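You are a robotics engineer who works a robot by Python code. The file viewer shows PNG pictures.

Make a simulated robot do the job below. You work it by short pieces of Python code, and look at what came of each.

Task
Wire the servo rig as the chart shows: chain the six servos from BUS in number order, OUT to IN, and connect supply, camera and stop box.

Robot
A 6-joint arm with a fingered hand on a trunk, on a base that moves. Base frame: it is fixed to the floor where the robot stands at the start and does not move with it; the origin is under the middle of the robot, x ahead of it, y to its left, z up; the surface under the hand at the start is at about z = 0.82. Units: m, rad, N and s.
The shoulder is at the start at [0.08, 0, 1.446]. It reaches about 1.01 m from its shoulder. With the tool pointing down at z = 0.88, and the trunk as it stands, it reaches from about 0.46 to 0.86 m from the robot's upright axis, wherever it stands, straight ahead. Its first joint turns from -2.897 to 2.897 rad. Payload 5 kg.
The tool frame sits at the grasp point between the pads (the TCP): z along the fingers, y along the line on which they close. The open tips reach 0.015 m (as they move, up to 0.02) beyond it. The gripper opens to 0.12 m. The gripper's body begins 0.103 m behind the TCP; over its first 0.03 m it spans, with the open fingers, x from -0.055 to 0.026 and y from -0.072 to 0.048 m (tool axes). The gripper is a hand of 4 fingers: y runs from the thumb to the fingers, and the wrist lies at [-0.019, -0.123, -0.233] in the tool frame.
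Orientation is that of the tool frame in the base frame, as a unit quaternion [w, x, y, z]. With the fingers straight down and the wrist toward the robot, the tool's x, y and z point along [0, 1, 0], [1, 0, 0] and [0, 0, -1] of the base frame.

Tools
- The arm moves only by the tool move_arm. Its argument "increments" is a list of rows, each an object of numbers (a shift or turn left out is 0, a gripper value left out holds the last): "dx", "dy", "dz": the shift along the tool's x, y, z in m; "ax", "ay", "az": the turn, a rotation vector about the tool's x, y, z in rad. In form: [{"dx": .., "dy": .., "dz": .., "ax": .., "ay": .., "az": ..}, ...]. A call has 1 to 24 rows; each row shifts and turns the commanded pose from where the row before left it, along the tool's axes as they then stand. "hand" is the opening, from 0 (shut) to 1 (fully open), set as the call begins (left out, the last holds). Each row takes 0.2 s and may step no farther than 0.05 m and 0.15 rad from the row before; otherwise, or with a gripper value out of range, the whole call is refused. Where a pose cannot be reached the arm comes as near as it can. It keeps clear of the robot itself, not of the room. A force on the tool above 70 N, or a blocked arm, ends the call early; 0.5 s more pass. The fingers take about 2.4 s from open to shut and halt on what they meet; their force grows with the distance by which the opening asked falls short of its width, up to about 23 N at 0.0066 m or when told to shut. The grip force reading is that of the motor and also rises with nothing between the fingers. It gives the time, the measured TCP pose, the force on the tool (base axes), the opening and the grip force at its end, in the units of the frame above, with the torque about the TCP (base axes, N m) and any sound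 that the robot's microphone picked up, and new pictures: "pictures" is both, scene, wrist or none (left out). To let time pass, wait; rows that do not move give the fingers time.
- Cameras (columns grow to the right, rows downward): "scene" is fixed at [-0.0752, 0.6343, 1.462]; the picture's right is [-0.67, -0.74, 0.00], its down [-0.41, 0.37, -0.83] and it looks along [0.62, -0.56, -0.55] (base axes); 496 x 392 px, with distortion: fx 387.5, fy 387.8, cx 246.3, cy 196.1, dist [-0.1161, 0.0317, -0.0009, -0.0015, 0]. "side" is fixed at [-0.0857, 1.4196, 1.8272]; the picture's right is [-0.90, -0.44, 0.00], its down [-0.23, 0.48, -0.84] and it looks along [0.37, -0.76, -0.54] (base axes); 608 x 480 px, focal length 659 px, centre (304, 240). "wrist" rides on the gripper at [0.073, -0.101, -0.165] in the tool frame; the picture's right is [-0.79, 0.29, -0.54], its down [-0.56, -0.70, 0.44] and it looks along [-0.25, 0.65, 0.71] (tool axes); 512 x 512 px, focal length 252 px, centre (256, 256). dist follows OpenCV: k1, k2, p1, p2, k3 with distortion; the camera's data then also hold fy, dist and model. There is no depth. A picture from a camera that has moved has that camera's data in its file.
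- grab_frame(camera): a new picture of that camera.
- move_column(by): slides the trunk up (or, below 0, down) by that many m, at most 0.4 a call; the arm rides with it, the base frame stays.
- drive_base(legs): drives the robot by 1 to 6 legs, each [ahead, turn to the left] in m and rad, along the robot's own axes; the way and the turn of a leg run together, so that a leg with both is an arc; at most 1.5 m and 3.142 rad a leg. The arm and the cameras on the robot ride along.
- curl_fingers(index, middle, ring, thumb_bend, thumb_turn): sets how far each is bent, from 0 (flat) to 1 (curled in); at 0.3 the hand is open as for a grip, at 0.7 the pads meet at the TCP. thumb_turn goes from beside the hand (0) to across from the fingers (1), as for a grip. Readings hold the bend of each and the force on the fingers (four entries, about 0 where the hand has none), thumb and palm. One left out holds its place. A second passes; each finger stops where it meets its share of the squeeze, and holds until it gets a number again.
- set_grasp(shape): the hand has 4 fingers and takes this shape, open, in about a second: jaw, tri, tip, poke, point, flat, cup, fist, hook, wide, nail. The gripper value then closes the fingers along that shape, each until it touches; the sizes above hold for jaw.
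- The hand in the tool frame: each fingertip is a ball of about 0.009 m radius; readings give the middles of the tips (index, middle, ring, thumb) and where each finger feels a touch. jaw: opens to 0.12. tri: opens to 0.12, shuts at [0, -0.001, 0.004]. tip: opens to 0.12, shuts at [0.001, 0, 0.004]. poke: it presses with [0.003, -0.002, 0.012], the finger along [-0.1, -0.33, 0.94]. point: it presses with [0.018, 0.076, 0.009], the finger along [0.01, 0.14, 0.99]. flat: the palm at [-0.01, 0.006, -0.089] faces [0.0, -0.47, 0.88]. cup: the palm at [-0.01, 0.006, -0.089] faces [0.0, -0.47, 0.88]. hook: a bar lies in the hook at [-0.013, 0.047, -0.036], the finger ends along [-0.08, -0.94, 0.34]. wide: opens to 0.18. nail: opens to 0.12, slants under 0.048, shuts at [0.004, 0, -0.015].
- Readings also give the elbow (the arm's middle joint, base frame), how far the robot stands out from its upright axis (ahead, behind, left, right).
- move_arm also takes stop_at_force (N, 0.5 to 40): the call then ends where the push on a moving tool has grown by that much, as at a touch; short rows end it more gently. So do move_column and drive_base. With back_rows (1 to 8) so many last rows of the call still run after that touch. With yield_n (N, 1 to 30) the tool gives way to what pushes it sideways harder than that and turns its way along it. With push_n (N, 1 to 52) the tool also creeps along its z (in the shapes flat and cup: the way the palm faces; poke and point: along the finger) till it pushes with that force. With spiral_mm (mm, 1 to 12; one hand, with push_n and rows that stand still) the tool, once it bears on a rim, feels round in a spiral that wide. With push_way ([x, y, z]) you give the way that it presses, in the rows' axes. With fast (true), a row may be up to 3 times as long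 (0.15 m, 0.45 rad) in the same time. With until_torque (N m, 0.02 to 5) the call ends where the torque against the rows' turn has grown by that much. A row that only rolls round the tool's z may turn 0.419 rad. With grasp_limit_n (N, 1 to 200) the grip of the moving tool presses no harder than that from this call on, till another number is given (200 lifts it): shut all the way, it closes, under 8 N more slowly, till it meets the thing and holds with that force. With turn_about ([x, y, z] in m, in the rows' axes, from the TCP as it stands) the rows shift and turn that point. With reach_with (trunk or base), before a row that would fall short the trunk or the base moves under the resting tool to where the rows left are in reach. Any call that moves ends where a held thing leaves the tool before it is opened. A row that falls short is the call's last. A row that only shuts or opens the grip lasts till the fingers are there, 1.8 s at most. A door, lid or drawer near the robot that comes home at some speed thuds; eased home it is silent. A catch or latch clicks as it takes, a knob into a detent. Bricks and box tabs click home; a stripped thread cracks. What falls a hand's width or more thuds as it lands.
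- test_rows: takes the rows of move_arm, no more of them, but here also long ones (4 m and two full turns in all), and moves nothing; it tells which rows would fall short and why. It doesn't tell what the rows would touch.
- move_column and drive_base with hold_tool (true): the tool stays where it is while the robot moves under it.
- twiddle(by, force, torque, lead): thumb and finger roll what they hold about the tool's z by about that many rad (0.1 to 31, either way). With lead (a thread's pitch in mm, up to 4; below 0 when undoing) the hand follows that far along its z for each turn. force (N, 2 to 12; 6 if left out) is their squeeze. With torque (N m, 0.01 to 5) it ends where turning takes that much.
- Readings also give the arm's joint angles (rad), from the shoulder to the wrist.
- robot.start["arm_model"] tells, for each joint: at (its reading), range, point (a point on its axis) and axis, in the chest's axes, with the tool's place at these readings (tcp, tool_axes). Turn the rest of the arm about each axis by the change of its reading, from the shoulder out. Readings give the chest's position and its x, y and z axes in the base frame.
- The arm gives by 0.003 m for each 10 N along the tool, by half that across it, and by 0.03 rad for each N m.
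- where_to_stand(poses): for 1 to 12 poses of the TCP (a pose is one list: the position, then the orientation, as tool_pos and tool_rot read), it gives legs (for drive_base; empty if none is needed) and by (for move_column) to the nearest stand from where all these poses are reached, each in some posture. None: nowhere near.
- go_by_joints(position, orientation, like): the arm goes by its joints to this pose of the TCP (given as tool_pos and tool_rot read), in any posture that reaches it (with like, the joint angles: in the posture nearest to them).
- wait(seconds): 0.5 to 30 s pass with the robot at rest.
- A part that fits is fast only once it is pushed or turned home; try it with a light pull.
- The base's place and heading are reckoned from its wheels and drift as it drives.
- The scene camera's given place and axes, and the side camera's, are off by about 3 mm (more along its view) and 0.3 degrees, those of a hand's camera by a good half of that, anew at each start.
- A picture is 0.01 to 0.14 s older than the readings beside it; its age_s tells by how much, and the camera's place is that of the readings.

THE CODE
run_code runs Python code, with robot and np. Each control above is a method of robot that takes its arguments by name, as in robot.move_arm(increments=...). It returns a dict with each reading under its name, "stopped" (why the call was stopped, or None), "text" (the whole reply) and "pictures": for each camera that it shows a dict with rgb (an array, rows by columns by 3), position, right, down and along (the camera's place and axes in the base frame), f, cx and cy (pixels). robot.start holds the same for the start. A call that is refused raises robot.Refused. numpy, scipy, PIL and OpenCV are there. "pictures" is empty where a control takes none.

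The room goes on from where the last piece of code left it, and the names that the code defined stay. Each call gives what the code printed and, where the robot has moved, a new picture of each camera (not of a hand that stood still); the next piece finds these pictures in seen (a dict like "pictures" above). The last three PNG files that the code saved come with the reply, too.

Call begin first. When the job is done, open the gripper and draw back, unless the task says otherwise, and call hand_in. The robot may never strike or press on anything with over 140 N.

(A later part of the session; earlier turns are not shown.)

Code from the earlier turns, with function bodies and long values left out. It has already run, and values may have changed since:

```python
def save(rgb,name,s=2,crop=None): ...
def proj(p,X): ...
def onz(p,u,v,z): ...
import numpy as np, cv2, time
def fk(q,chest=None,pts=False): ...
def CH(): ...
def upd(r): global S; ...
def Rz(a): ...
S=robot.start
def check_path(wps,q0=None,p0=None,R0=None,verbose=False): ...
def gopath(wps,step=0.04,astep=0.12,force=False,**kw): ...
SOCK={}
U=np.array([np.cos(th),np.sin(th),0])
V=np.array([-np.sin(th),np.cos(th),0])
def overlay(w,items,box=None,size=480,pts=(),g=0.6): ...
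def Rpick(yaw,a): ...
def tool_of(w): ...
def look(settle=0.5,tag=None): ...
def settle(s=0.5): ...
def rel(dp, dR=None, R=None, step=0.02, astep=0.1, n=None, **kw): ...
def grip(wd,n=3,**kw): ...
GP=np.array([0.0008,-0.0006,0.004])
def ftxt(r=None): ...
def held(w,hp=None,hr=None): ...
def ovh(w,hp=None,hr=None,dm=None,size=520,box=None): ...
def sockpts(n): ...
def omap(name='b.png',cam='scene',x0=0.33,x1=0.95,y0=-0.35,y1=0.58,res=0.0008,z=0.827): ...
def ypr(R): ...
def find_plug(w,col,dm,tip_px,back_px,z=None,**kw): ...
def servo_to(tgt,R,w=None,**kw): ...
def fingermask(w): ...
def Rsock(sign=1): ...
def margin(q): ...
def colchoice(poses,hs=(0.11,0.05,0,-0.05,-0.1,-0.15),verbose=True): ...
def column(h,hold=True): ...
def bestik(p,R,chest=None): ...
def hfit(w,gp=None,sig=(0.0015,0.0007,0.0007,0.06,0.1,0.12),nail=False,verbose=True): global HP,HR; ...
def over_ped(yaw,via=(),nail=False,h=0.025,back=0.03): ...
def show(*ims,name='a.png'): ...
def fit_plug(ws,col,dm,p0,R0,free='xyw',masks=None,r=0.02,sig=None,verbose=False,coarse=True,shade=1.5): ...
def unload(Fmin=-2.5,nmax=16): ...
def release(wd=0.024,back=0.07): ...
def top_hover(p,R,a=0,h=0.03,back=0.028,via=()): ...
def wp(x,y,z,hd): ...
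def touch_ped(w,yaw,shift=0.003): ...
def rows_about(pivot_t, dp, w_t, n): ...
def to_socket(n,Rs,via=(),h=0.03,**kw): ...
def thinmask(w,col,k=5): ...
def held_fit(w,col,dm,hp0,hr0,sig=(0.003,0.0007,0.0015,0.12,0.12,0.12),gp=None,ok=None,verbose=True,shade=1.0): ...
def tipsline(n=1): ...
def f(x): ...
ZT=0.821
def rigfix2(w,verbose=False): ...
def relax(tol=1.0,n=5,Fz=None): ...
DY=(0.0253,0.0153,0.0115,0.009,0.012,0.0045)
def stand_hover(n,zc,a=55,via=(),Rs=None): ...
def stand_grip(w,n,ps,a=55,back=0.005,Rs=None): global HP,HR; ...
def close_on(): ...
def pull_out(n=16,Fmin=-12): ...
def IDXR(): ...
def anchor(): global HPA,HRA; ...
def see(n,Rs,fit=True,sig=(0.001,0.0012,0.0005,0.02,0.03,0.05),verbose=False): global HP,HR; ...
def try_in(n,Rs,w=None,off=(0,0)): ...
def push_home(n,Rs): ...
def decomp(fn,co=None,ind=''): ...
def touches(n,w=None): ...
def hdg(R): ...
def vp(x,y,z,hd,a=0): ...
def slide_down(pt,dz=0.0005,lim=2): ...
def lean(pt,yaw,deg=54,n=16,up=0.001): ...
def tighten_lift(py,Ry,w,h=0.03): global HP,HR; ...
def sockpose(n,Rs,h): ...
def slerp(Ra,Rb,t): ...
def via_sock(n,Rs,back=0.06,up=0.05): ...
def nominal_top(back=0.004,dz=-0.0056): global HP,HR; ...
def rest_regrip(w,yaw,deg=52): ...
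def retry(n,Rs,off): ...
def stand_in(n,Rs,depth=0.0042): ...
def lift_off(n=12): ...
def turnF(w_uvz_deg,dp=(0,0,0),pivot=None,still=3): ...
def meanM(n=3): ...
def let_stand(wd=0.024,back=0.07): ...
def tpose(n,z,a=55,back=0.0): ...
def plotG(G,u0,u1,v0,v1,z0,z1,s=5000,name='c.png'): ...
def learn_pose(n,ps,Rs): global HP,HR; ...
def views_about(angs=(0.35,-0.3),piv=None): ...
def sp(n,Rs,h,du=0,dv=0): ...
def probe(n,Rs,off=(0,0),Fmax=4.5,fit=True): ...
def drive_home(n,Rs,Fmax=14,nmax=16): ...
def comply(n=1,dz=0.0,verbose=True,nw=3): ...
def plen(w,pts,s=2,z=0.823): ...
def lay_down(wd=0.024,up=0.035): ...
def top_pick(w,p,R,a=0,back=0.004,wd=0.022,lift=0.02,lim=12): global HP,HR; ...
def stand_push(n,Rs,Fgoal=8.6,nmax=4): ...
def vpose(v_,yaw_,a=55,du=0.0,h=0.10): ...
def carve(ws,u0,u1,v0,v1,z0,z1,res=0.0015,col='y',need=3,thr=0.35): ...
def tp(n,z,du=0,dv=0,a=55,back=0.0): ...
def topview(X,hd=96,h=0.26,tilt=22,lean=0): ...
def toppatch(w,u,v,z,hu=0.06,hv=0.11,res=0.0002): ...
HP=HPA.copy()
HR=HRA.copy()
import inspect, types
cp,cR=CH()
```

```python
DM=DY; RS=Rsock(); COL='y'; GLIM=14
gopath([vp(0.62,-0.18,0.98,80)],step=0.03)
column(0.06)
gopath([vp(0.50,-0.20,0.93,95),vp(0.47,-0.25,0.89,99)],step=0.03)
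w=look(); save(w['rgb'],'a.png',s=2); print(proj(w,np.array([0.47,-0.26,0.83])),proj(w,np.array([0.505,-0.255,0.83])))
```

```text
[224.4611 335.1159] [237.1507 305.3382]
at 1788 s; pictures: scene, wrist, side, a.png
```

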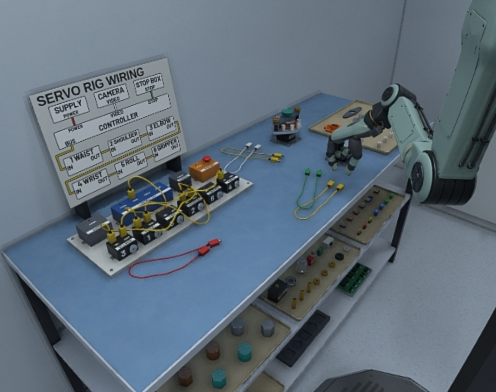

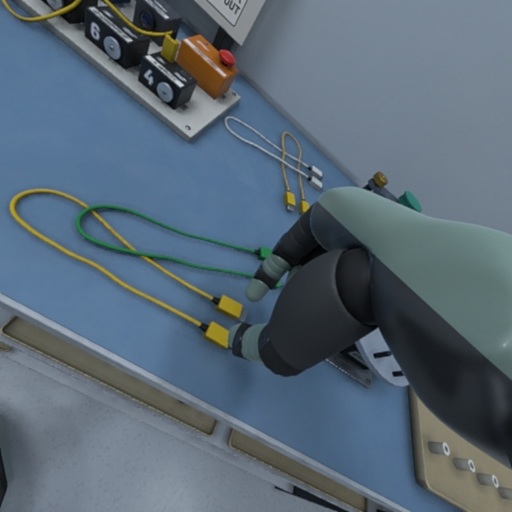

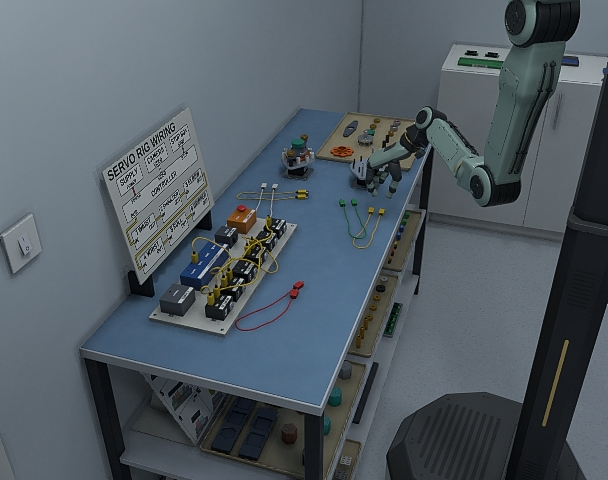

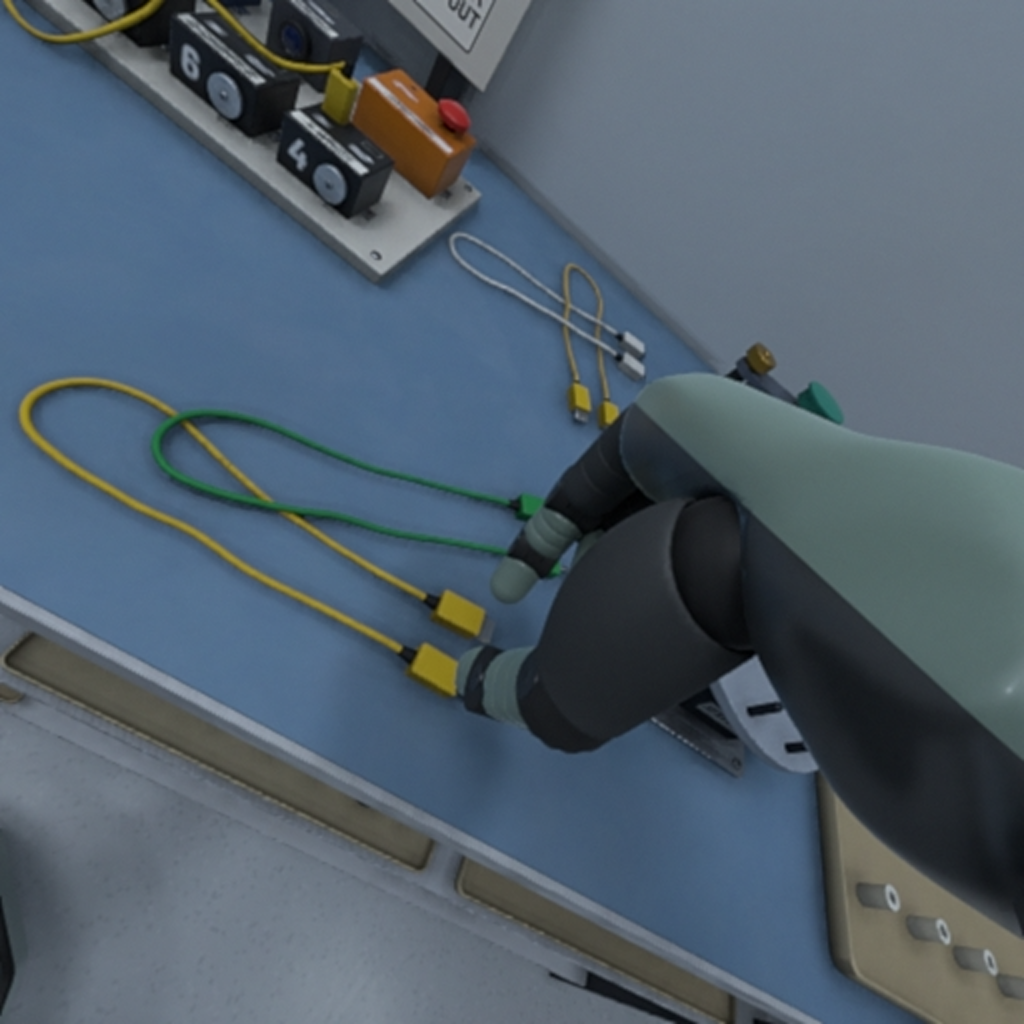

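```python
pI,RI,c=find_plug(w,'y',DY,(242,313),(219,301)); print(pI,ypr(RI),c)
pO,RO,c=find_plug(w,'y',DY,(231,343),(208,330),masks=[fingermask(w)]); print(pO,ypr(RO),c)
w,p1,R1,im=top_hover(pO,RO@Rz(np.pi),back=0.03)
pI,RI,c=fit_plug([w],'y',DY,pI,RI,masks=[fingermask(w)]); print(pI,ypr(RI),c, R1.T@(pI-p1))
show(im,overlay(w,[(p1,R1,DY),(pI,RI,DY)],size=360))
```

```text
[ 0.4985 -0.2485  0.8267] [-76.2826  -0.       0.    ] 21.514932651648625
[ 0.467  -0.254   0.8267] [-81.2186  -0.       0.    ] 28.68998908430929
plug [ 0.4664 -0.2547  0.8267] [99.2 -0.   0. ] moved 0.8 cost 32
[ 0.4978 -0.2487  0.8267] [-75.5284  -0.       0.    ] 25.88812330623236 [ 0.0008 -0.0319  0.    ]
at 1790 s; pictures: scene, wrist, side, a.png
```

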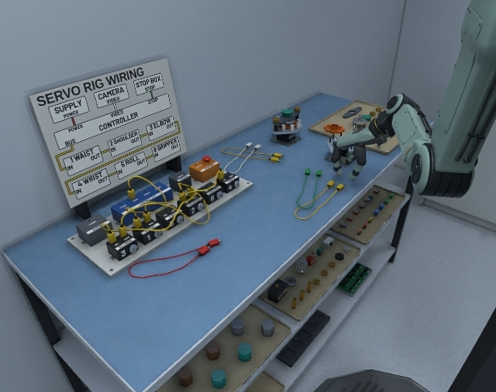

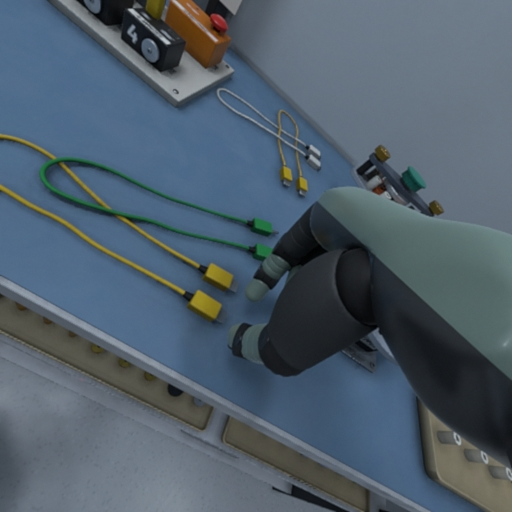

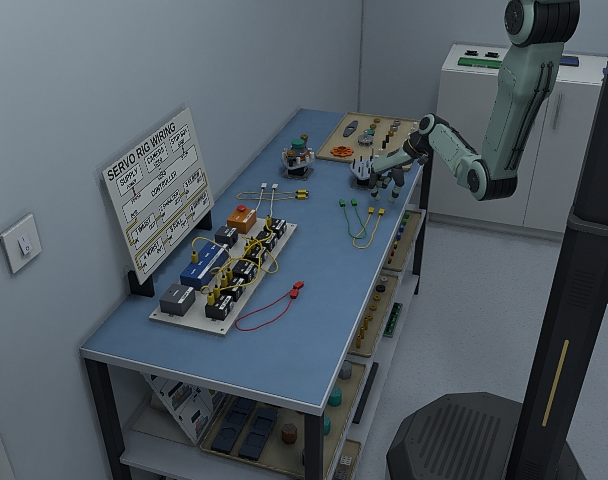

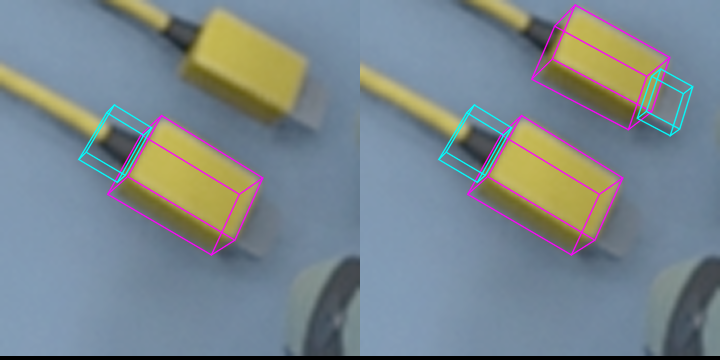

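```python
w,im=top_pick(w,p1,R1,back=0.0,wd=0.020,side=-0.0013)
show(im)
```

```text
Traceback (most recent call last):
  File "code202", line 1, in <module>
    w,im=top_pick(w,p1,R1,back=0.0,wd=0.020,side=-0.0013)
         ~~~~~~~~^^^^^^^^^^^^^^^^^^^^^^^^^^^^^^^^^^^^^^^^
TypeError: top_pick() got an unexpected keyword argument 'side'
at 1790 s; pictures: none, as the robot has not moved
```

```python
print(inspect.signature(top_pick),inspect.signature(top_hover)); decomp(top_pick); decomp(nominal_top); decomp(touch_ped); decomp(tighten_lift); decomp(to_socket); decomp(release);decomp(servo_to); decomp(gopath)
```

```text
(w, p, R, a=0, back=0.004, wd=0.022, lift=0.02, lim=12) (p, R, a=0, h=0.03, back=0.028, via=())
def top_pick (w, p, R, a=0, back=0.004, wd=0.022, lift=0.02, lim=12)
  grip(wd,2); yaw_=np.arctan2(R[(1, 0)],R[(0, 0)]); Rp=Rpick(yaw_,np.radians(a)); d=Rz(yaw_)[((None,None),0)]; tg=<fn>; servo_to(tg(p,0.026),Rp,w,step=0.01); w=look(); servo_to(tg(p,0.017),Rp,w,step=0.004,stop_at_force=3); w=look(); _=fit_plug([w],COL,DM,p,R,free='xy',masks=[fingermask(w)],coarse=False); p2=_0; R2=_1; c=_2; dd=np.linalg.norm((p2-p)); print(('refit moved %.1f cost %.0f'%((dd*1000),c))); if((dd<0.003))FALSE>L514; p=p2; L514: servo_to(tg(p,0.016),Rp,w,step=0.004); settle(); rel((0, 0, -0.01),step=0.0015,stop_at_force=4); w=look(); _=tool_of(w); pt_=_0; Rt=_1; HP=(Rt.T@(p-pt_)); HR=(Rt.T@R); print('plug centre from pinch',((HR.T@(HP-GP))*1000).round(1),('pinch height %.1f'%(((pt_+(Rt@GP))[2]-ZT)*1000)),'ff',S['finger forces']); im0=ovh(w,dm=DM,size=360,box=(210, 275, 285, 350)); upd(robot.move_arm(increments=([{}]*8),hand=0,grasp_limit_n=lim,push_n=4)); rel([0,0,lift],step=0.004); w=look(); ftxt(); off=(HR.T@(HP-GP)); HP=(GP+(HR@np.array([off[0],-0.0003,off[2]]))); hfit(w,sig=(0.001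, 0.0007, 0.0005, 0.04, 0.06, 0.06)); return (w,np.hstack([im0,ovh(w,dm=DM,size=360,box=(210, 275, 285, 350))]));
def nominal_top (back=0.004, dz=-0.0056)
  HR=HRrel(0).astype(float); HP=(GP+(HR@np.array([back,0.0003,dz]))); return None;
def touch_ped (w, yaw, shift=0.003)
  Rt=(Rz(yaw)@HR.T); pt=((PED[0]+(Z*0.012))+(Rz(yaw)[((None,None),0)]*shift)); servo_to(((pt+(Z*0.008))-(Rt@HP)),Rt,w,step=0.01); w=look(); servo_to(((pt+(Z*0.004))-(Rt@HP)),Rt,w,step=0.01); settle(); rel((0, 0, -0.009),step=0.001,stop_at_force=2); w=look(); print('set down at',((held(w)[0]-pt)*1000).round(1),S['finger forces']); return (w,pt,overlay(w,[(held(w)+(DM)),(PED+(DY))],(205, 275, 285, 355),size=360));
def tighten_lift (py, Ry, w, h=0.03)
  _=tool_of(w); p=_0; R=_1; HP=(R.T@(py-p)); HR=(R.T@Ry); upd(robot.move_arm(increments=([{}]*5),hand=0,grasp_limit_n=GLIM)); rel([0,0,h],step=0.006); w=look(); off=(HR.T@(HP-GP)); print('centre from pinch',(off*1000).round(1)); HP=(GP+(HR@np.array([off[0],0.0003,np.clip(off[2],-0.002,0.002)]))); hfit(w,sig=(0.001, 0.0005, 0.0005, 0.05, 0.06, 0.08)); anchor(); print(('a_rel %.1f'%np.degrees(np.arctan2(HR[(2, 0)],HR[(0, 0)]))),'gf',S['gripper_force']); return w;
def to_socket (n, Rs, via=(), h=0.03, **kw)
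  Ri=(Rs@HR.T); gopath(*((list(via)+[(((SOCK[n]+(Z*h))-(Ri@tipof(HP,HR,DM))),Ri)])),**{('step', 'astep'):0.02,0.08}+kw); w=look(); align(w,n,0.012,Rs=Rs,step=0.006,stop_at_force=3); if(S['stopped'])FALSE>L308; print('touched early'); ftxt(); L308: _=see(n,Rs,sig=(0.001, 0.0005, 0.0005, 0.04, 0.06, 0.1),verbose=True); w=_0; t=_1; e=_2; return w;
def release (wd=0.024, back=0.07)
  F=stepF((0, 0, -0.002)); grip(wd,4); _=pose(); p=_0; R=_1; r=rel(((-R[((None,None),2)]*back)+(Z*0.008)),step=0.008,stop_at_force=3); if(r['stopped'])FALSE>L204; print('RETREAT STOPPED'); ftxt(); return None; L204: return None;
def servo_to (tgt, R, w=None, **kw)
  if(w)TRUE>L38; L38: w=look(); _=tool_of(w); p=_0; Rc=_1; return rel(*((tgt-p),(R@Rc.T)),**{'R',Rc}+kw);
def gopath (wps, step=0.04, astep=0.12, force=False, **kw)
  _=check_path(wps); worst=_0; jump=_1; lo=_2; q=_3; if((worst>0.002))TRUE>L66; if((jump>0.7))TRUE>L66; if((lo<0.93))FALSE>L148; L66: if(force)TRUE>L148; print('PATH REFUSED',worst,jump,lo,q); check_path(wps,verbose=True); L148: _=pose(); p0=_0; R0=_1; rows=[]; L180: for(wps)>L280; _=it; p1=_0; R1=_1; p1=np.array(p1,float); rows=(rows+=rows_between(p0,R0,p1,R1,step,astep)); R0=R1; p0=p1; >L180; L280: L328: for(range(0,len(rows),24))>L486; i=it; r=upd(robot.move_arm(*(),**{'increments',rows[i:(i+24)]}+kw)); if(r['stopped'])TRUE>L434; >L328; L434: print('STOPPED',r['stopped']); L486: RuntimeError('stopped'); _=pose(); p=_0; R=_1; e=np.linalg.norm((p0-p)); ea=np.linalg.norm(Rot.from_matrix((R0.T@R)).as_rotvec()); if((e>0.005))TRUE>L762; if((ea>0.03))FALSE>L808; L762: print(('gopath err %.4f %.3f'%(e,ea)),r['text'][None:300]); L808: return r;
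at 1790 s; pictures: none, as the robot has not moved
```

```python
lib25='''
def top_pick(w,p,R,a=0,back=0.004,wd=0.022,lift=0.02,lim=12,side=0.0,fit=True):
    global HP,HR
    grip(wd,2)
    yaw_=np.arctan2(R[1,0],R[0,0]); Rp=Rpick(yaw_,np.radians(a)); d=Rz(yaw_)[:,0]
    def tg(p,h):
        t=p-d*back+Rp[:,1]*side; t[2]=ZT+h; return t-Rp@GP
    servo_to(tg(p,0.026),Rp,w,step=0.01); w=look()
    servo_to(tg(p,0.017),Rp,w,step=0.004,stop_at_force=3); w=look()
    if fit:
        p2,R2,c=fit_plug([w],COL,DM,p,R,free='xy',masks=[fingermask(w)],coarse=False); dd=np.linalg.norm(p2-p); print('refit moved %.1f cost %.0f'%(dd*1000,c))
        if dd<0.003: p=p2
    servo_to(tg(p,0.016),Rp,w,step=0.004); settle()
    rel([0,0,-0.010],step=0.0015,stop_at_force=4); w=look()
    pt_,Rt=tool_of(w); HP=Rt.T@(p-pt_); HR=Rt.T@R
    print('plug centre from pinch',(HR.T@(HP-GP)*1000).round(1),'pinch height %.1f'%(((pt_+Rt@GP)[2]-ZT)*1000),'ff',S['finger forces'])
    im0=ovh(w,dm=DM,size=360,box=(210,275,285,350))
    upd(robot.move_arm(increments=[{}]*8,hand=0,grasp_limit_n=lim,push_n=4))
    rel([0,0,lift],step=0.004); w=look(); ftxt()
    off=HR.T@(HP-GP); HP=GP+HR@np.array([off[0],-0.0003,off[2]])
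    if fit: hfit(w,sig=(0.001,0.0007,0.0005,0.04,0.06,0.06))
    return w,np.hstack([im0,ovh(w,dm=DM,size=360,box=(210,275,285,350))])
'''
exec(lib25)
w,im=top_pick(w,p1,R1,back=0.0,wd=0.020,side=-0.0013)
show(im)
```

```text
refit moved 0.7 cost 60
plug centre from pinch [-0.  -1.4 -5.2] pinch height 10.9 ff [0.2, 0.0, 0.0, 0.0, 0.1, 0.1]
t 1801.6 pos [0.466, -0.2566, 0.8534] F [0.0, 0.19, -0.16] M [0.03, 0.01, -0.05] w 0.0126 gf 12.4 ff [11.6, 0.0, 0.0, 0.0, 11.5, 0.0] tips [0.0016, 0.014, 0.0053] [-0.0001, -0.0161, 0.0031] touch [[0.0017, 0.0083, 0.0051], None, None, [0.0, -0.0076, 0.0034]] stop None []
held mm [0.21 0.98 0.08] deg [-1.3  2.1  0.9] cost 68
at 1802 s; pictures: scene, wrist, side, a.png
```

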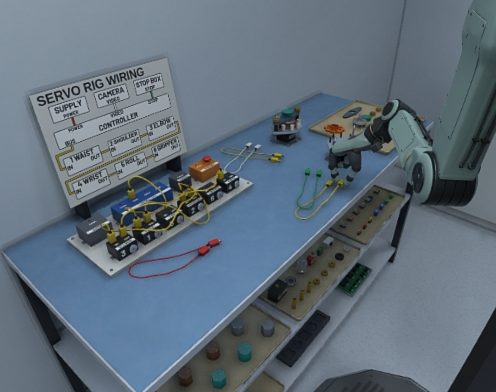

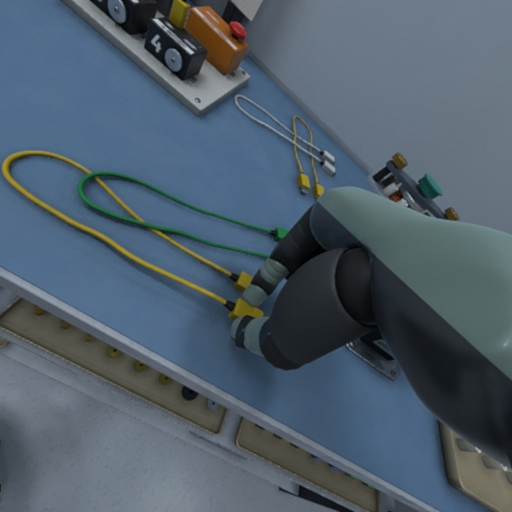

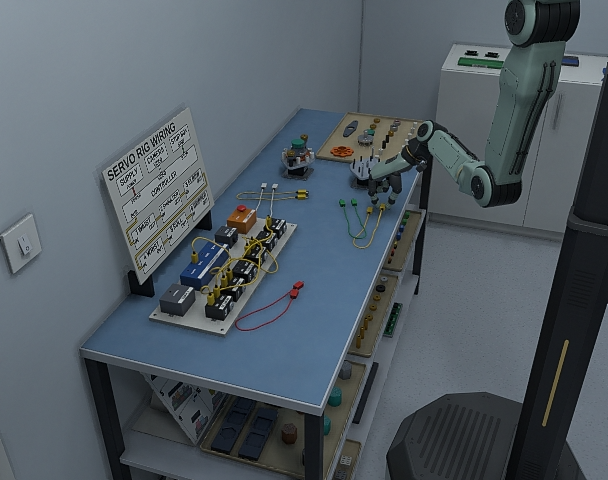

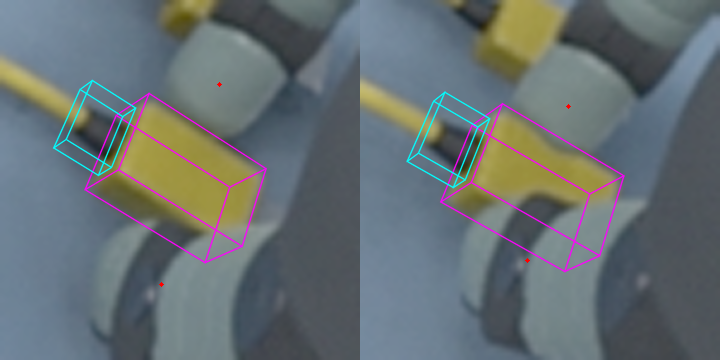

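```python
path=[wp(0.43,-0.23,0.855,70),wp(0.40,-0.15,0.858,35),wp(0.40,-0.06,0.858,5),wp(0.44,0.02,0.855,-12),wp(0.48,0.07,0.85,-20)]
h=colchoice(path,hs=(0.11,0.06,0.0)); print(h, check_path(path))
```

```text
0.11 [ 0.12 -0.54  0.06  0.15  0.11]
0.06 [ 0.11 -0.62  0.05  0.03 -0.2 ]
0.0 [ 0.13 -0.49  0.07 -0.89 -1.45]
0.11 (0.020760676948950094, np.float64(0.2614474415096065), np.float64(1.0326467840597284), array([-0.4232,  0.1874,  0.    ,  1.4283, -0.4976, -2.0071,  2.2476]))
at 1802 s; pictures: none, as the robot has not moved
```

```python
column(0.1)
path=[wp(0.45,-0.22,0.858,70),wp(0.43,-0.14,0.865,30),wp(0.42,-0.06,0.865,0),wp(0.45,0.03,0.858,-15),wp(0.49,0.08,0.85,-22)]
ck=check_path(path); print(ck)
if ck[0]<0.002 and ck[1]<0.7:
    gopath(path,step=0.015,astep=0.07); w=look(); ftxt()
```

```text
(1.2738836382003468e-08, np.float64(0.2884291214586343), np.float64(1.0340520757286173), array([-0.431 ,  0.2494,  0.    ,  1.2466, -0.4561, -1.933 ,  2.3494]))
t 1812.4 pos [0.4876, 0.0811, 0.859] F [0.21, -0.2, -0.2] M [-0.01, -0.04, -0.03] w 0.0107 gf 11.9 ff [10.4, 0.0, 0.0, 0.1, 10.4, 0.1] tips [0.0023, 0.0151, 0.0044] [0.0005, -0.0151, 0.0028] touch [[0.0024, 0.0075, 0.0055], None, None, [0.0014, -0.0089, 0.004]] stop None []
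at 1812 s; pictures: scene, wrist, side
```

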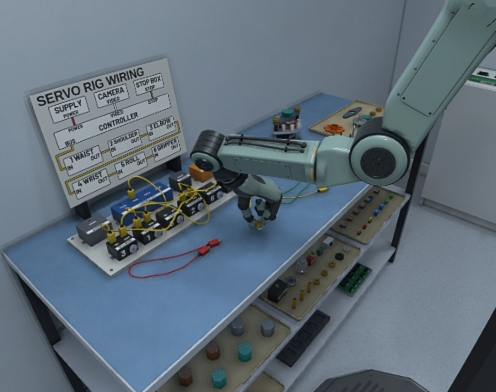

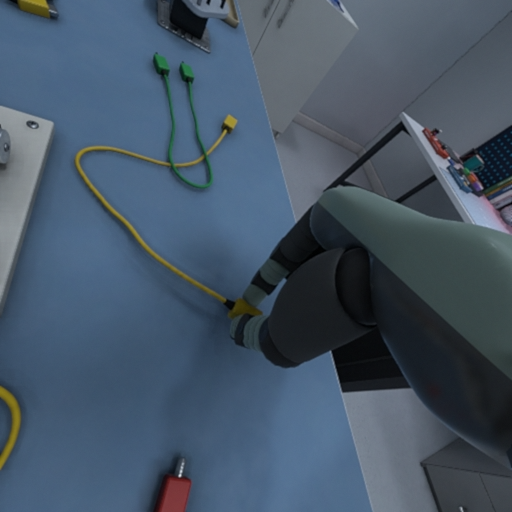

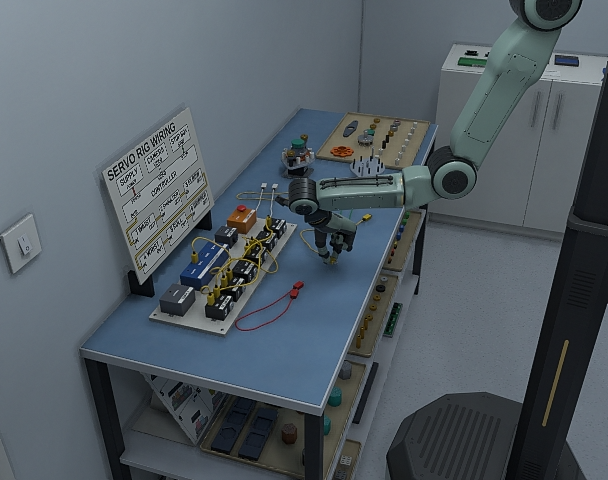

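```python
print('other',onz(w,230,123,0.827))
c,Rp=lay_down(up=0.06); w=look()
R0=Rp@Rz(np.pi); hd=np.degrees(np.arctan2(R0[1,0],R0[0,0])); print(c,hd)
gopath([vp(0.50,0.07,0.90,30),vp(0.51,0.06,0.90,90),vp(0.52,0.06,0.89,150)],step=0.03)
w=look(); save(w['rgb'],'a.png',s=2); print(proj(w,c))
```

```text
other [ 0.4963 -0.203   0.827 ]
[0.4884 0.0807 0.8273] 158.23651971645415
[183.5132 306.1253]
at 1827 s; pictures: scene, wrist, side, a.png
```

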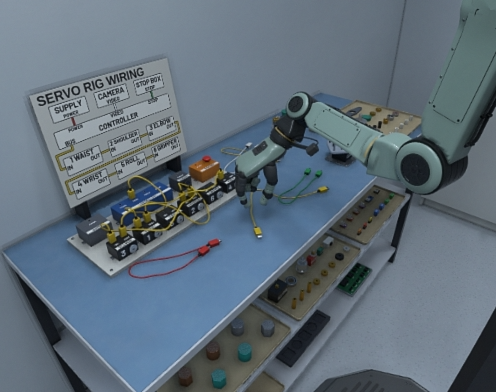

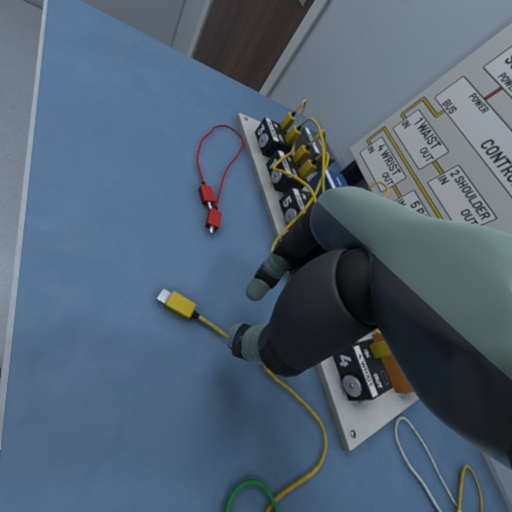

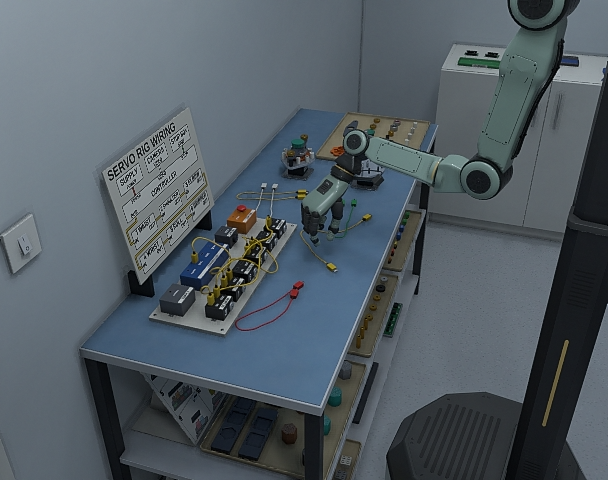

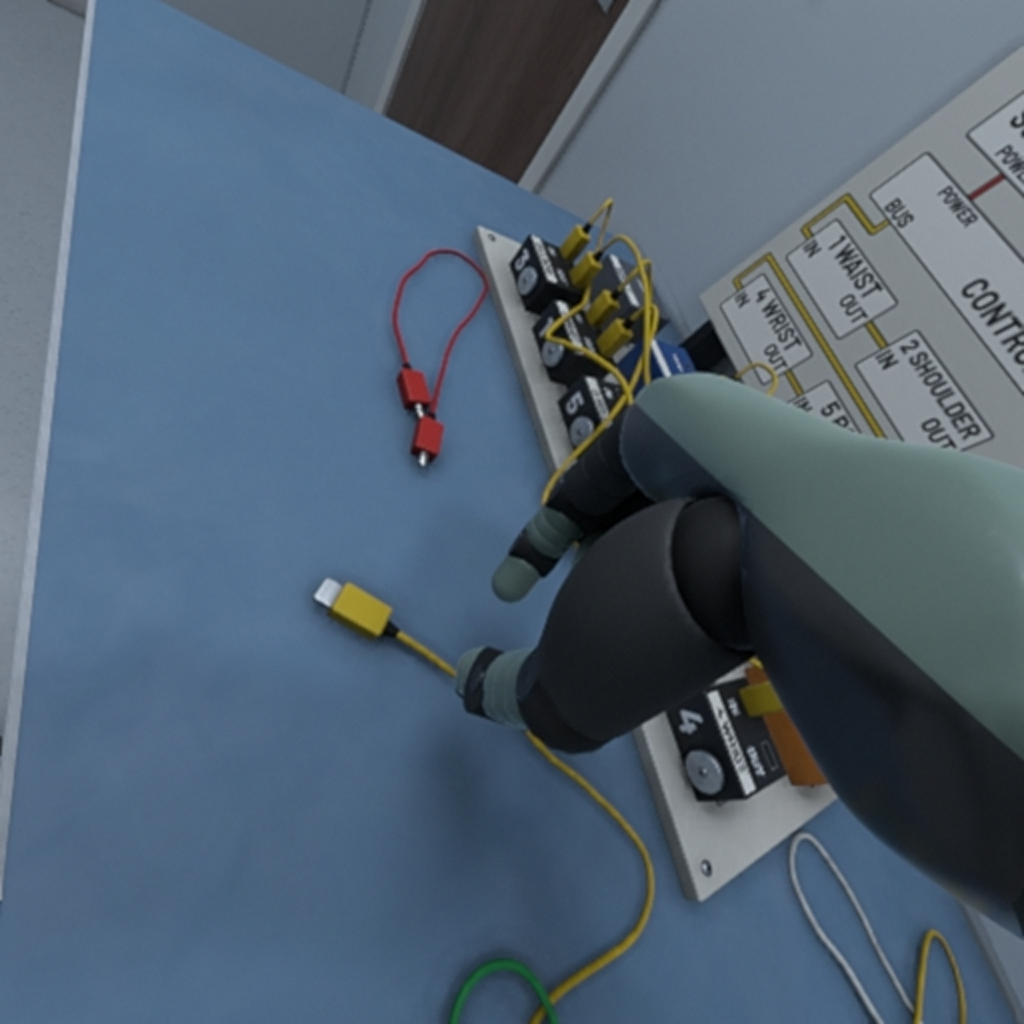

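```python
p0,R0,c=find_plug(w,'y',DY,(169,297),(194,312)); print(p0,ypr(R0),c)
w,p1,R1,im0=top_hover(p0,R0)
w,im=top_pick(w,p1,R1); show(im0,im)
```

```text
[0.4849 0.0813 0.8267] [151.4087  -0.       0.    ] 33.423276920206206
plug [0.4842 0.0808 0.8267] [152.1  -0.    0. ] moved 0.9 cost 38
refit moved 0.9 cost 77
plug centre from pinch [ 4.4 -0.1 -5.8] pinch height 11.6 ff [1.4, 0.1, 0.1, 0.0, 0.0, 0.0]
t 1840.4 pos [0.4868, 0.0794, 0.8539] F [0.26, 0.3, 0.06] M [-0.02, 0.03, 0.0] w 0.0139 gf 12.2 ff [9.8, 0.0, 0.1, 0.1, 9.7, 0.0] tips [0.0026, 0.0135, 0.0048] [-0.0004, -0.0173, 0.0029] touch [[0.0019, 0.0072, 0.005], None, None, [-0.0001, -0.0084, 0.0027]] stop None []
held mm [-0.62  0.87 -0.22] deg [-1.8  1.2  2.3] cost 74
at 1840 s; pictures: scene, wrist, side, a.png
```

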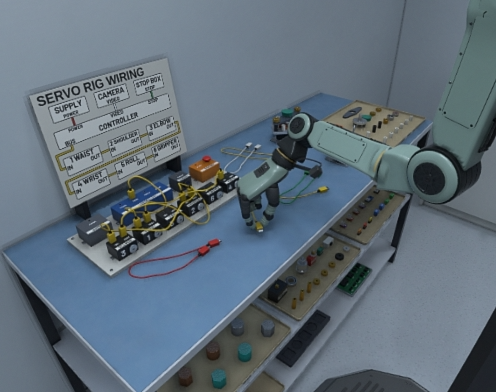

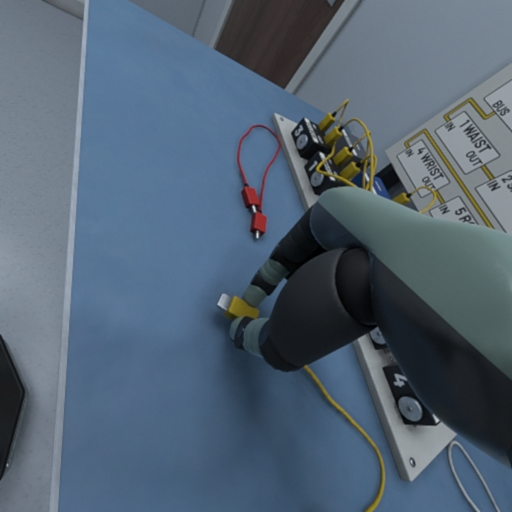

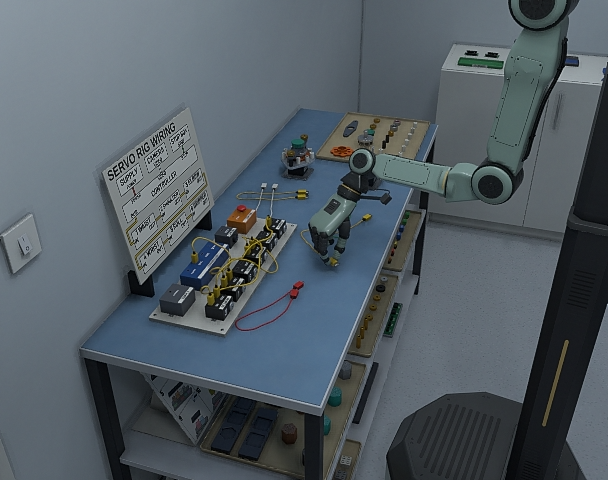

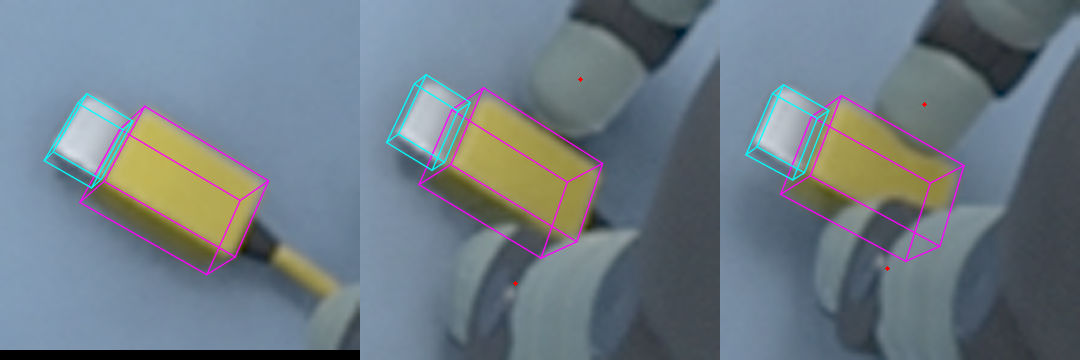

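```python
gopath([wp(0.50,0.10,0.85,120),wp(0.52,0.12,0.85,95)],step=0.015,astep=0.08)
column(0.03)
yaw=np.radians(86); w,im=over_ped(yaw,h=0.02); show(im)
```

```text
held mm [-0.07  0.28  0.05] deg [-0.2  0.4  0.2] cost 79
ped [0.5272 0.1947 0.8268] -103.2 moved 0.7 mm cost 27
at 1847 s; pictures: scene, wrist, side, a.png
```

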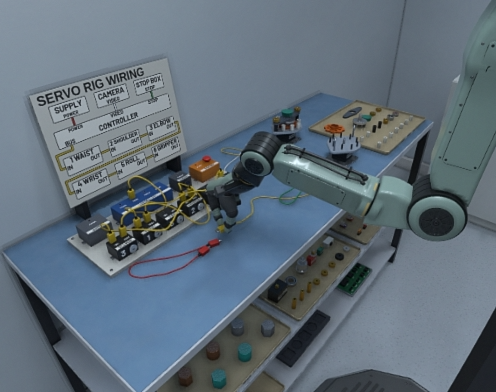

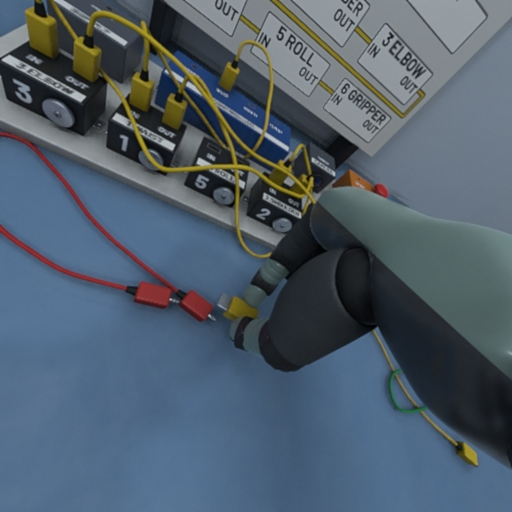

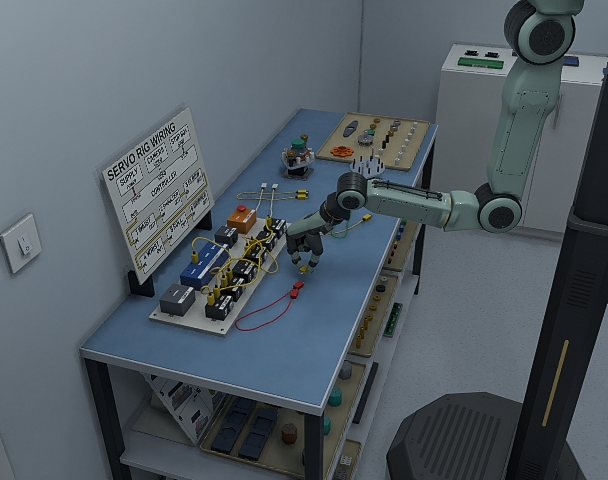

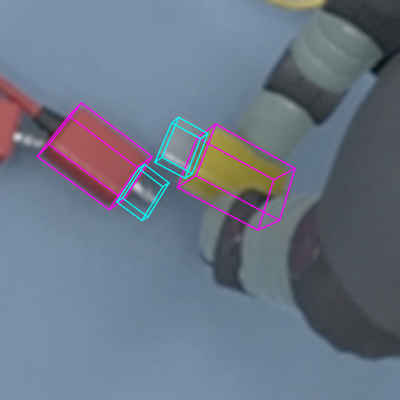

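```python
w,im=rest_regrip(w,yaw); show(im)
```

```text
set down at [-0.3 -1.  -1.2] [10.1, 0.0, 0.0, 0.0, 10.2, 0.1]
slide 1.5/5.2 1.7/3.9 0.7/3.4 1.3/2.1 1.6/1.2 2.0/1.2 pinch over centre 0.3 [2.2, 0.0, 0.0, 0.0, 1.6, 0.0]
t 1863.1 pos [0.5267, 0.1896, 0.8409] F [0.49, -0.25, 0.21] M [0.02, 0.0, -0.02] w 0.014 gf 1.9 ff [1.1, 0.0, 0.0, 0.0, 1.1, 0.0] tips [0.0022, 0.0126, 0.0048] [0.0001, -0.0163, 0.0029] touch [[0.0009, 0.0064, 0.0046], None, None, [0.0009, -0.0092, 0.0033]] stop None []
on rest [0.5274 0.1978 0.8388] [ 90.3 -13.3   0. ] cost 15
centre from pinch [ 4.5 -0.4 -1.1]
held mm [ 0.08 -0.95  0.66] deg [-1.7  1.1  1.7] cost 74
a_rel 41.9 gf 13.9
t 1866.1 pos [0.5273, 0.1896, 0.8697] F [0.33, -0.41, -0.17] M [0.0, 0.01, -0.02] w 0.0127 gf 13.9 ff [11.6, 0.1, 0.1, 0.1, 11.7, 0.0] tips [0.003, 0.0118, 0.0051] [0.0002, -0.0156, 0.0028] touch [[0.0019, 0.0068, 0.0044], None, None, [0.0005, -0.0094, 0.0027]] stop None []
at 1866 s; pictures: scene, wrist, side, a.png
```

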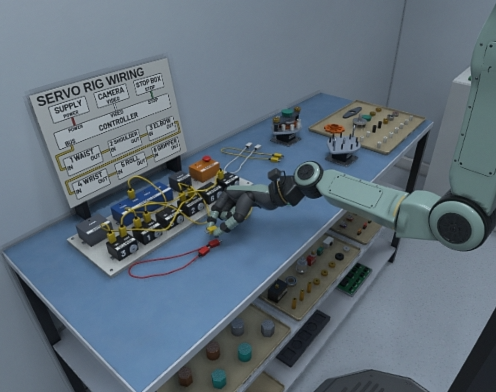

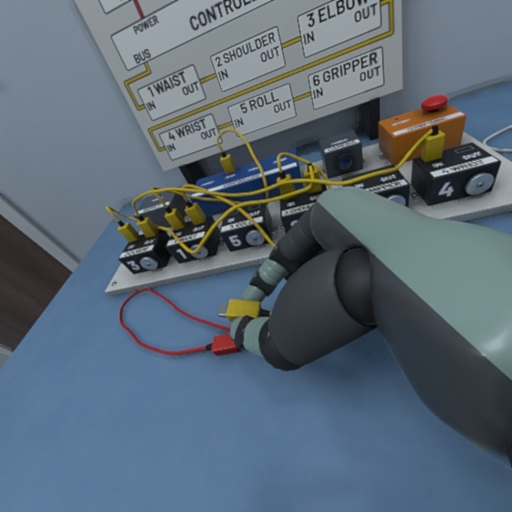

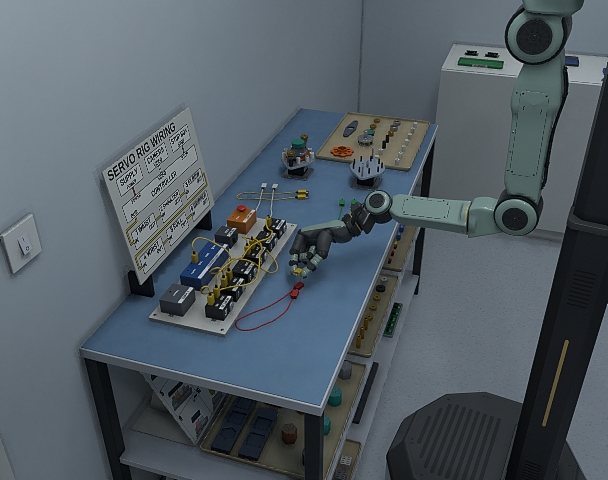

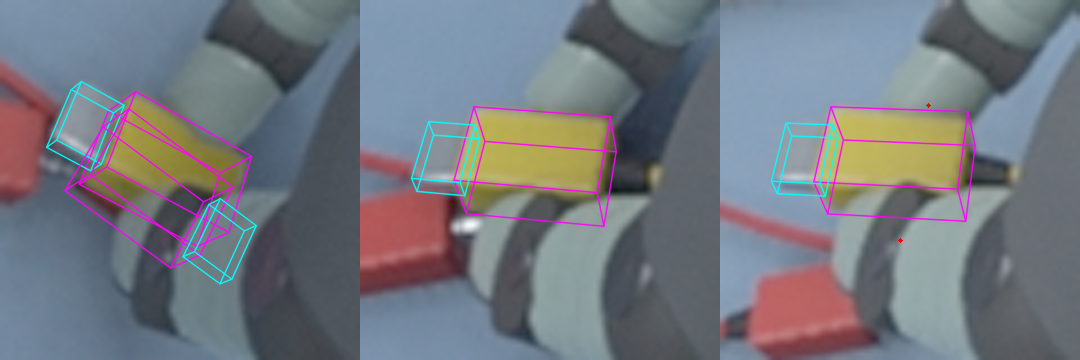

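```python
n='5IN'
path=via_sock(n,RS,back=0.06,up=0.07)+[sp(n,RS,0.06,du=0.004)]
print(colchoice(path+[sp(n,RS,-0.009)],hs=(0.06,0.03,0,-0.06)),check_path(path))
gopath(path,step=0.02,astep=0.08,stop_at_force=4)
w,t,e=see(n,RS,verbose=True); ftxt(); show(overlay(w,[held(w)+(DM,)],(150,230,330,410),size=800,pts=sockpts(n)))
```

```text
0.06 [0.22 0.32 0.48 0.49]
0.03 [0.22 0.32 0.48 0.47]
0 [0.23 0.33 0.48 0.47]
-0.06 [0.27 0.38 0.51 0.47]
-0.06 (2.2623000925452664e-08, np.float64(0.13526478143977616), np.float64(0.9760748846105014), array([-0.1829,  0.2008,  0.    ,  1.5278,  0.8678, -0.9493, -1.9338]))
rigfix: none
no rigfix
held mm [ 0.04 -0.81  0.11] deg [ 0.5 -1.3 -0.9] cost 127
tip-socket uvz mm [ 2.81  1.53 60.02] tilt about u,v,z deg [ 1.   1.6 -0.8]
t 1877.6 pos [0.6795, 0.2462, 0.9539] F [-0.04, -0.07, -0.2] M [0.01, 0.03, 0.0] w 0.0105 gf 13.8 ff [12.1, 0.0, 0.0, 0.0, 12.2, 0.0] tips [0.0022, 0.0122, 0.0044] [0.0003, -0.0147, 0.0027] touch [[0.0019, 0.0075, 0.0048], None, None, [0.0009, -0.0077, 0.0033]] stop None []
at 1878 s; pictures: scene, wrist, side, a.png
```

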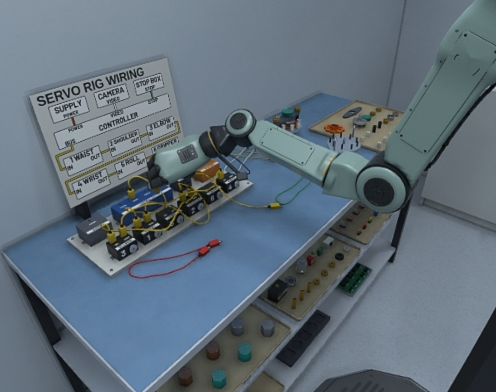

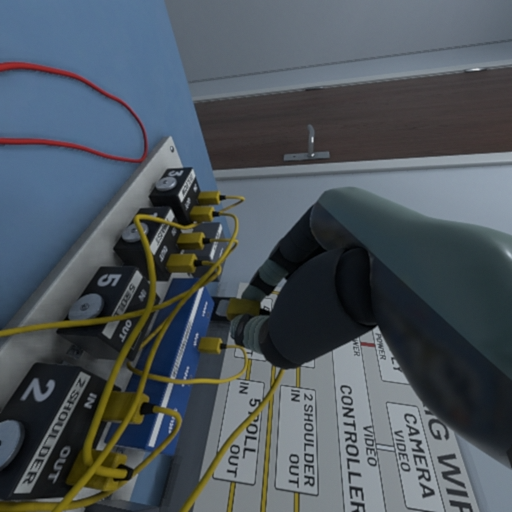

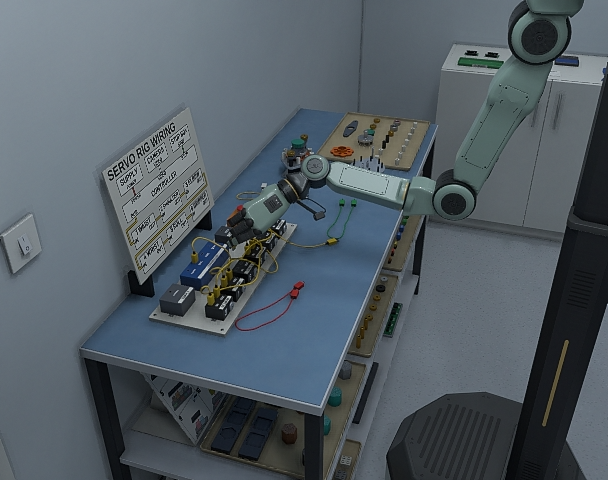

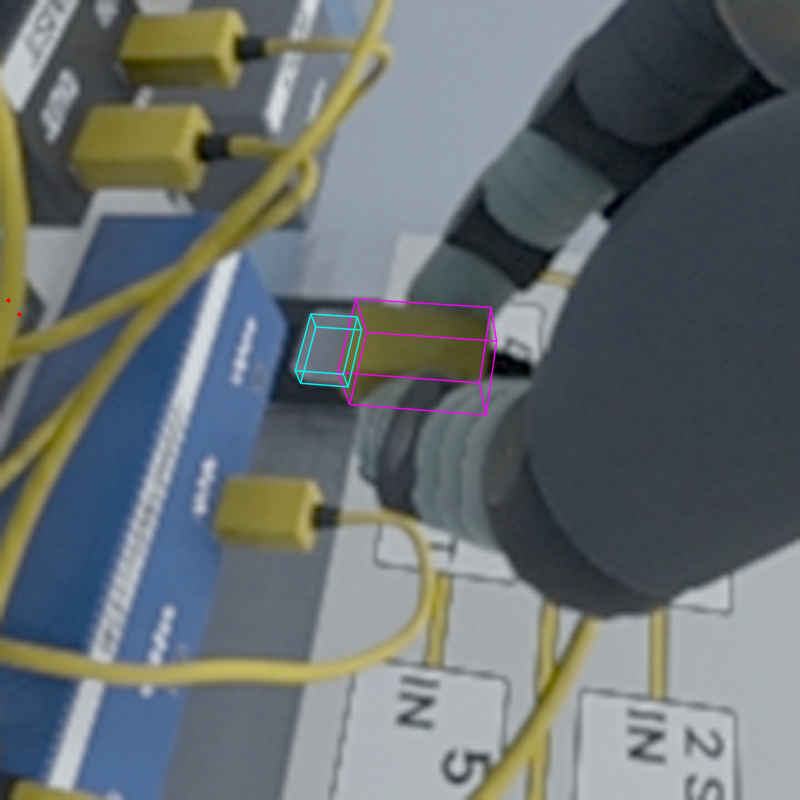

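```python
gopath([sp(n,RS,0.04,du=0.008),sp(n,RS,0.018,du=0.007)],step=0.005,stop_at_force=3)
w,t,e=see(n,RS,verbose=True); ftxt(); show(overlay(w,[held(w)+(DM,)],(170,250,300,380),size=800,pts=sockpts(n)))
```

```text
rigfix [('5OUT', 0.8)] [ 0.14 -0.06  0.2 ] 0.0
held mm [ 0.59 -2.1  -0.19] deg [-0.9  0.6  7.4] cost 268
tip-socket uvz mm [ 7.86 -1.71 17.36] tilt about u,v,z deg [-8.2 -2.3  1.3]
t 1880.5 pos [0.6822, 0.2465, 0.9118] F [0.33, 0.1, 0.13] M [0.0, -0.07, 0.01] w 0.0114 gf 13.9 ff [12.8, 0.0, 0.1, 0.1, 12.9, 0.0] tips [0.0031, 0.0124, 0.0048] [0.0002, -0.0145, 0.0039] touch [[0.002, 0.0073, 0.0046], None, None, [0.0009, -0.0081, 0.0029]] stop None []
at 1880 s; pictures: scene, wrist, side, a.png
```

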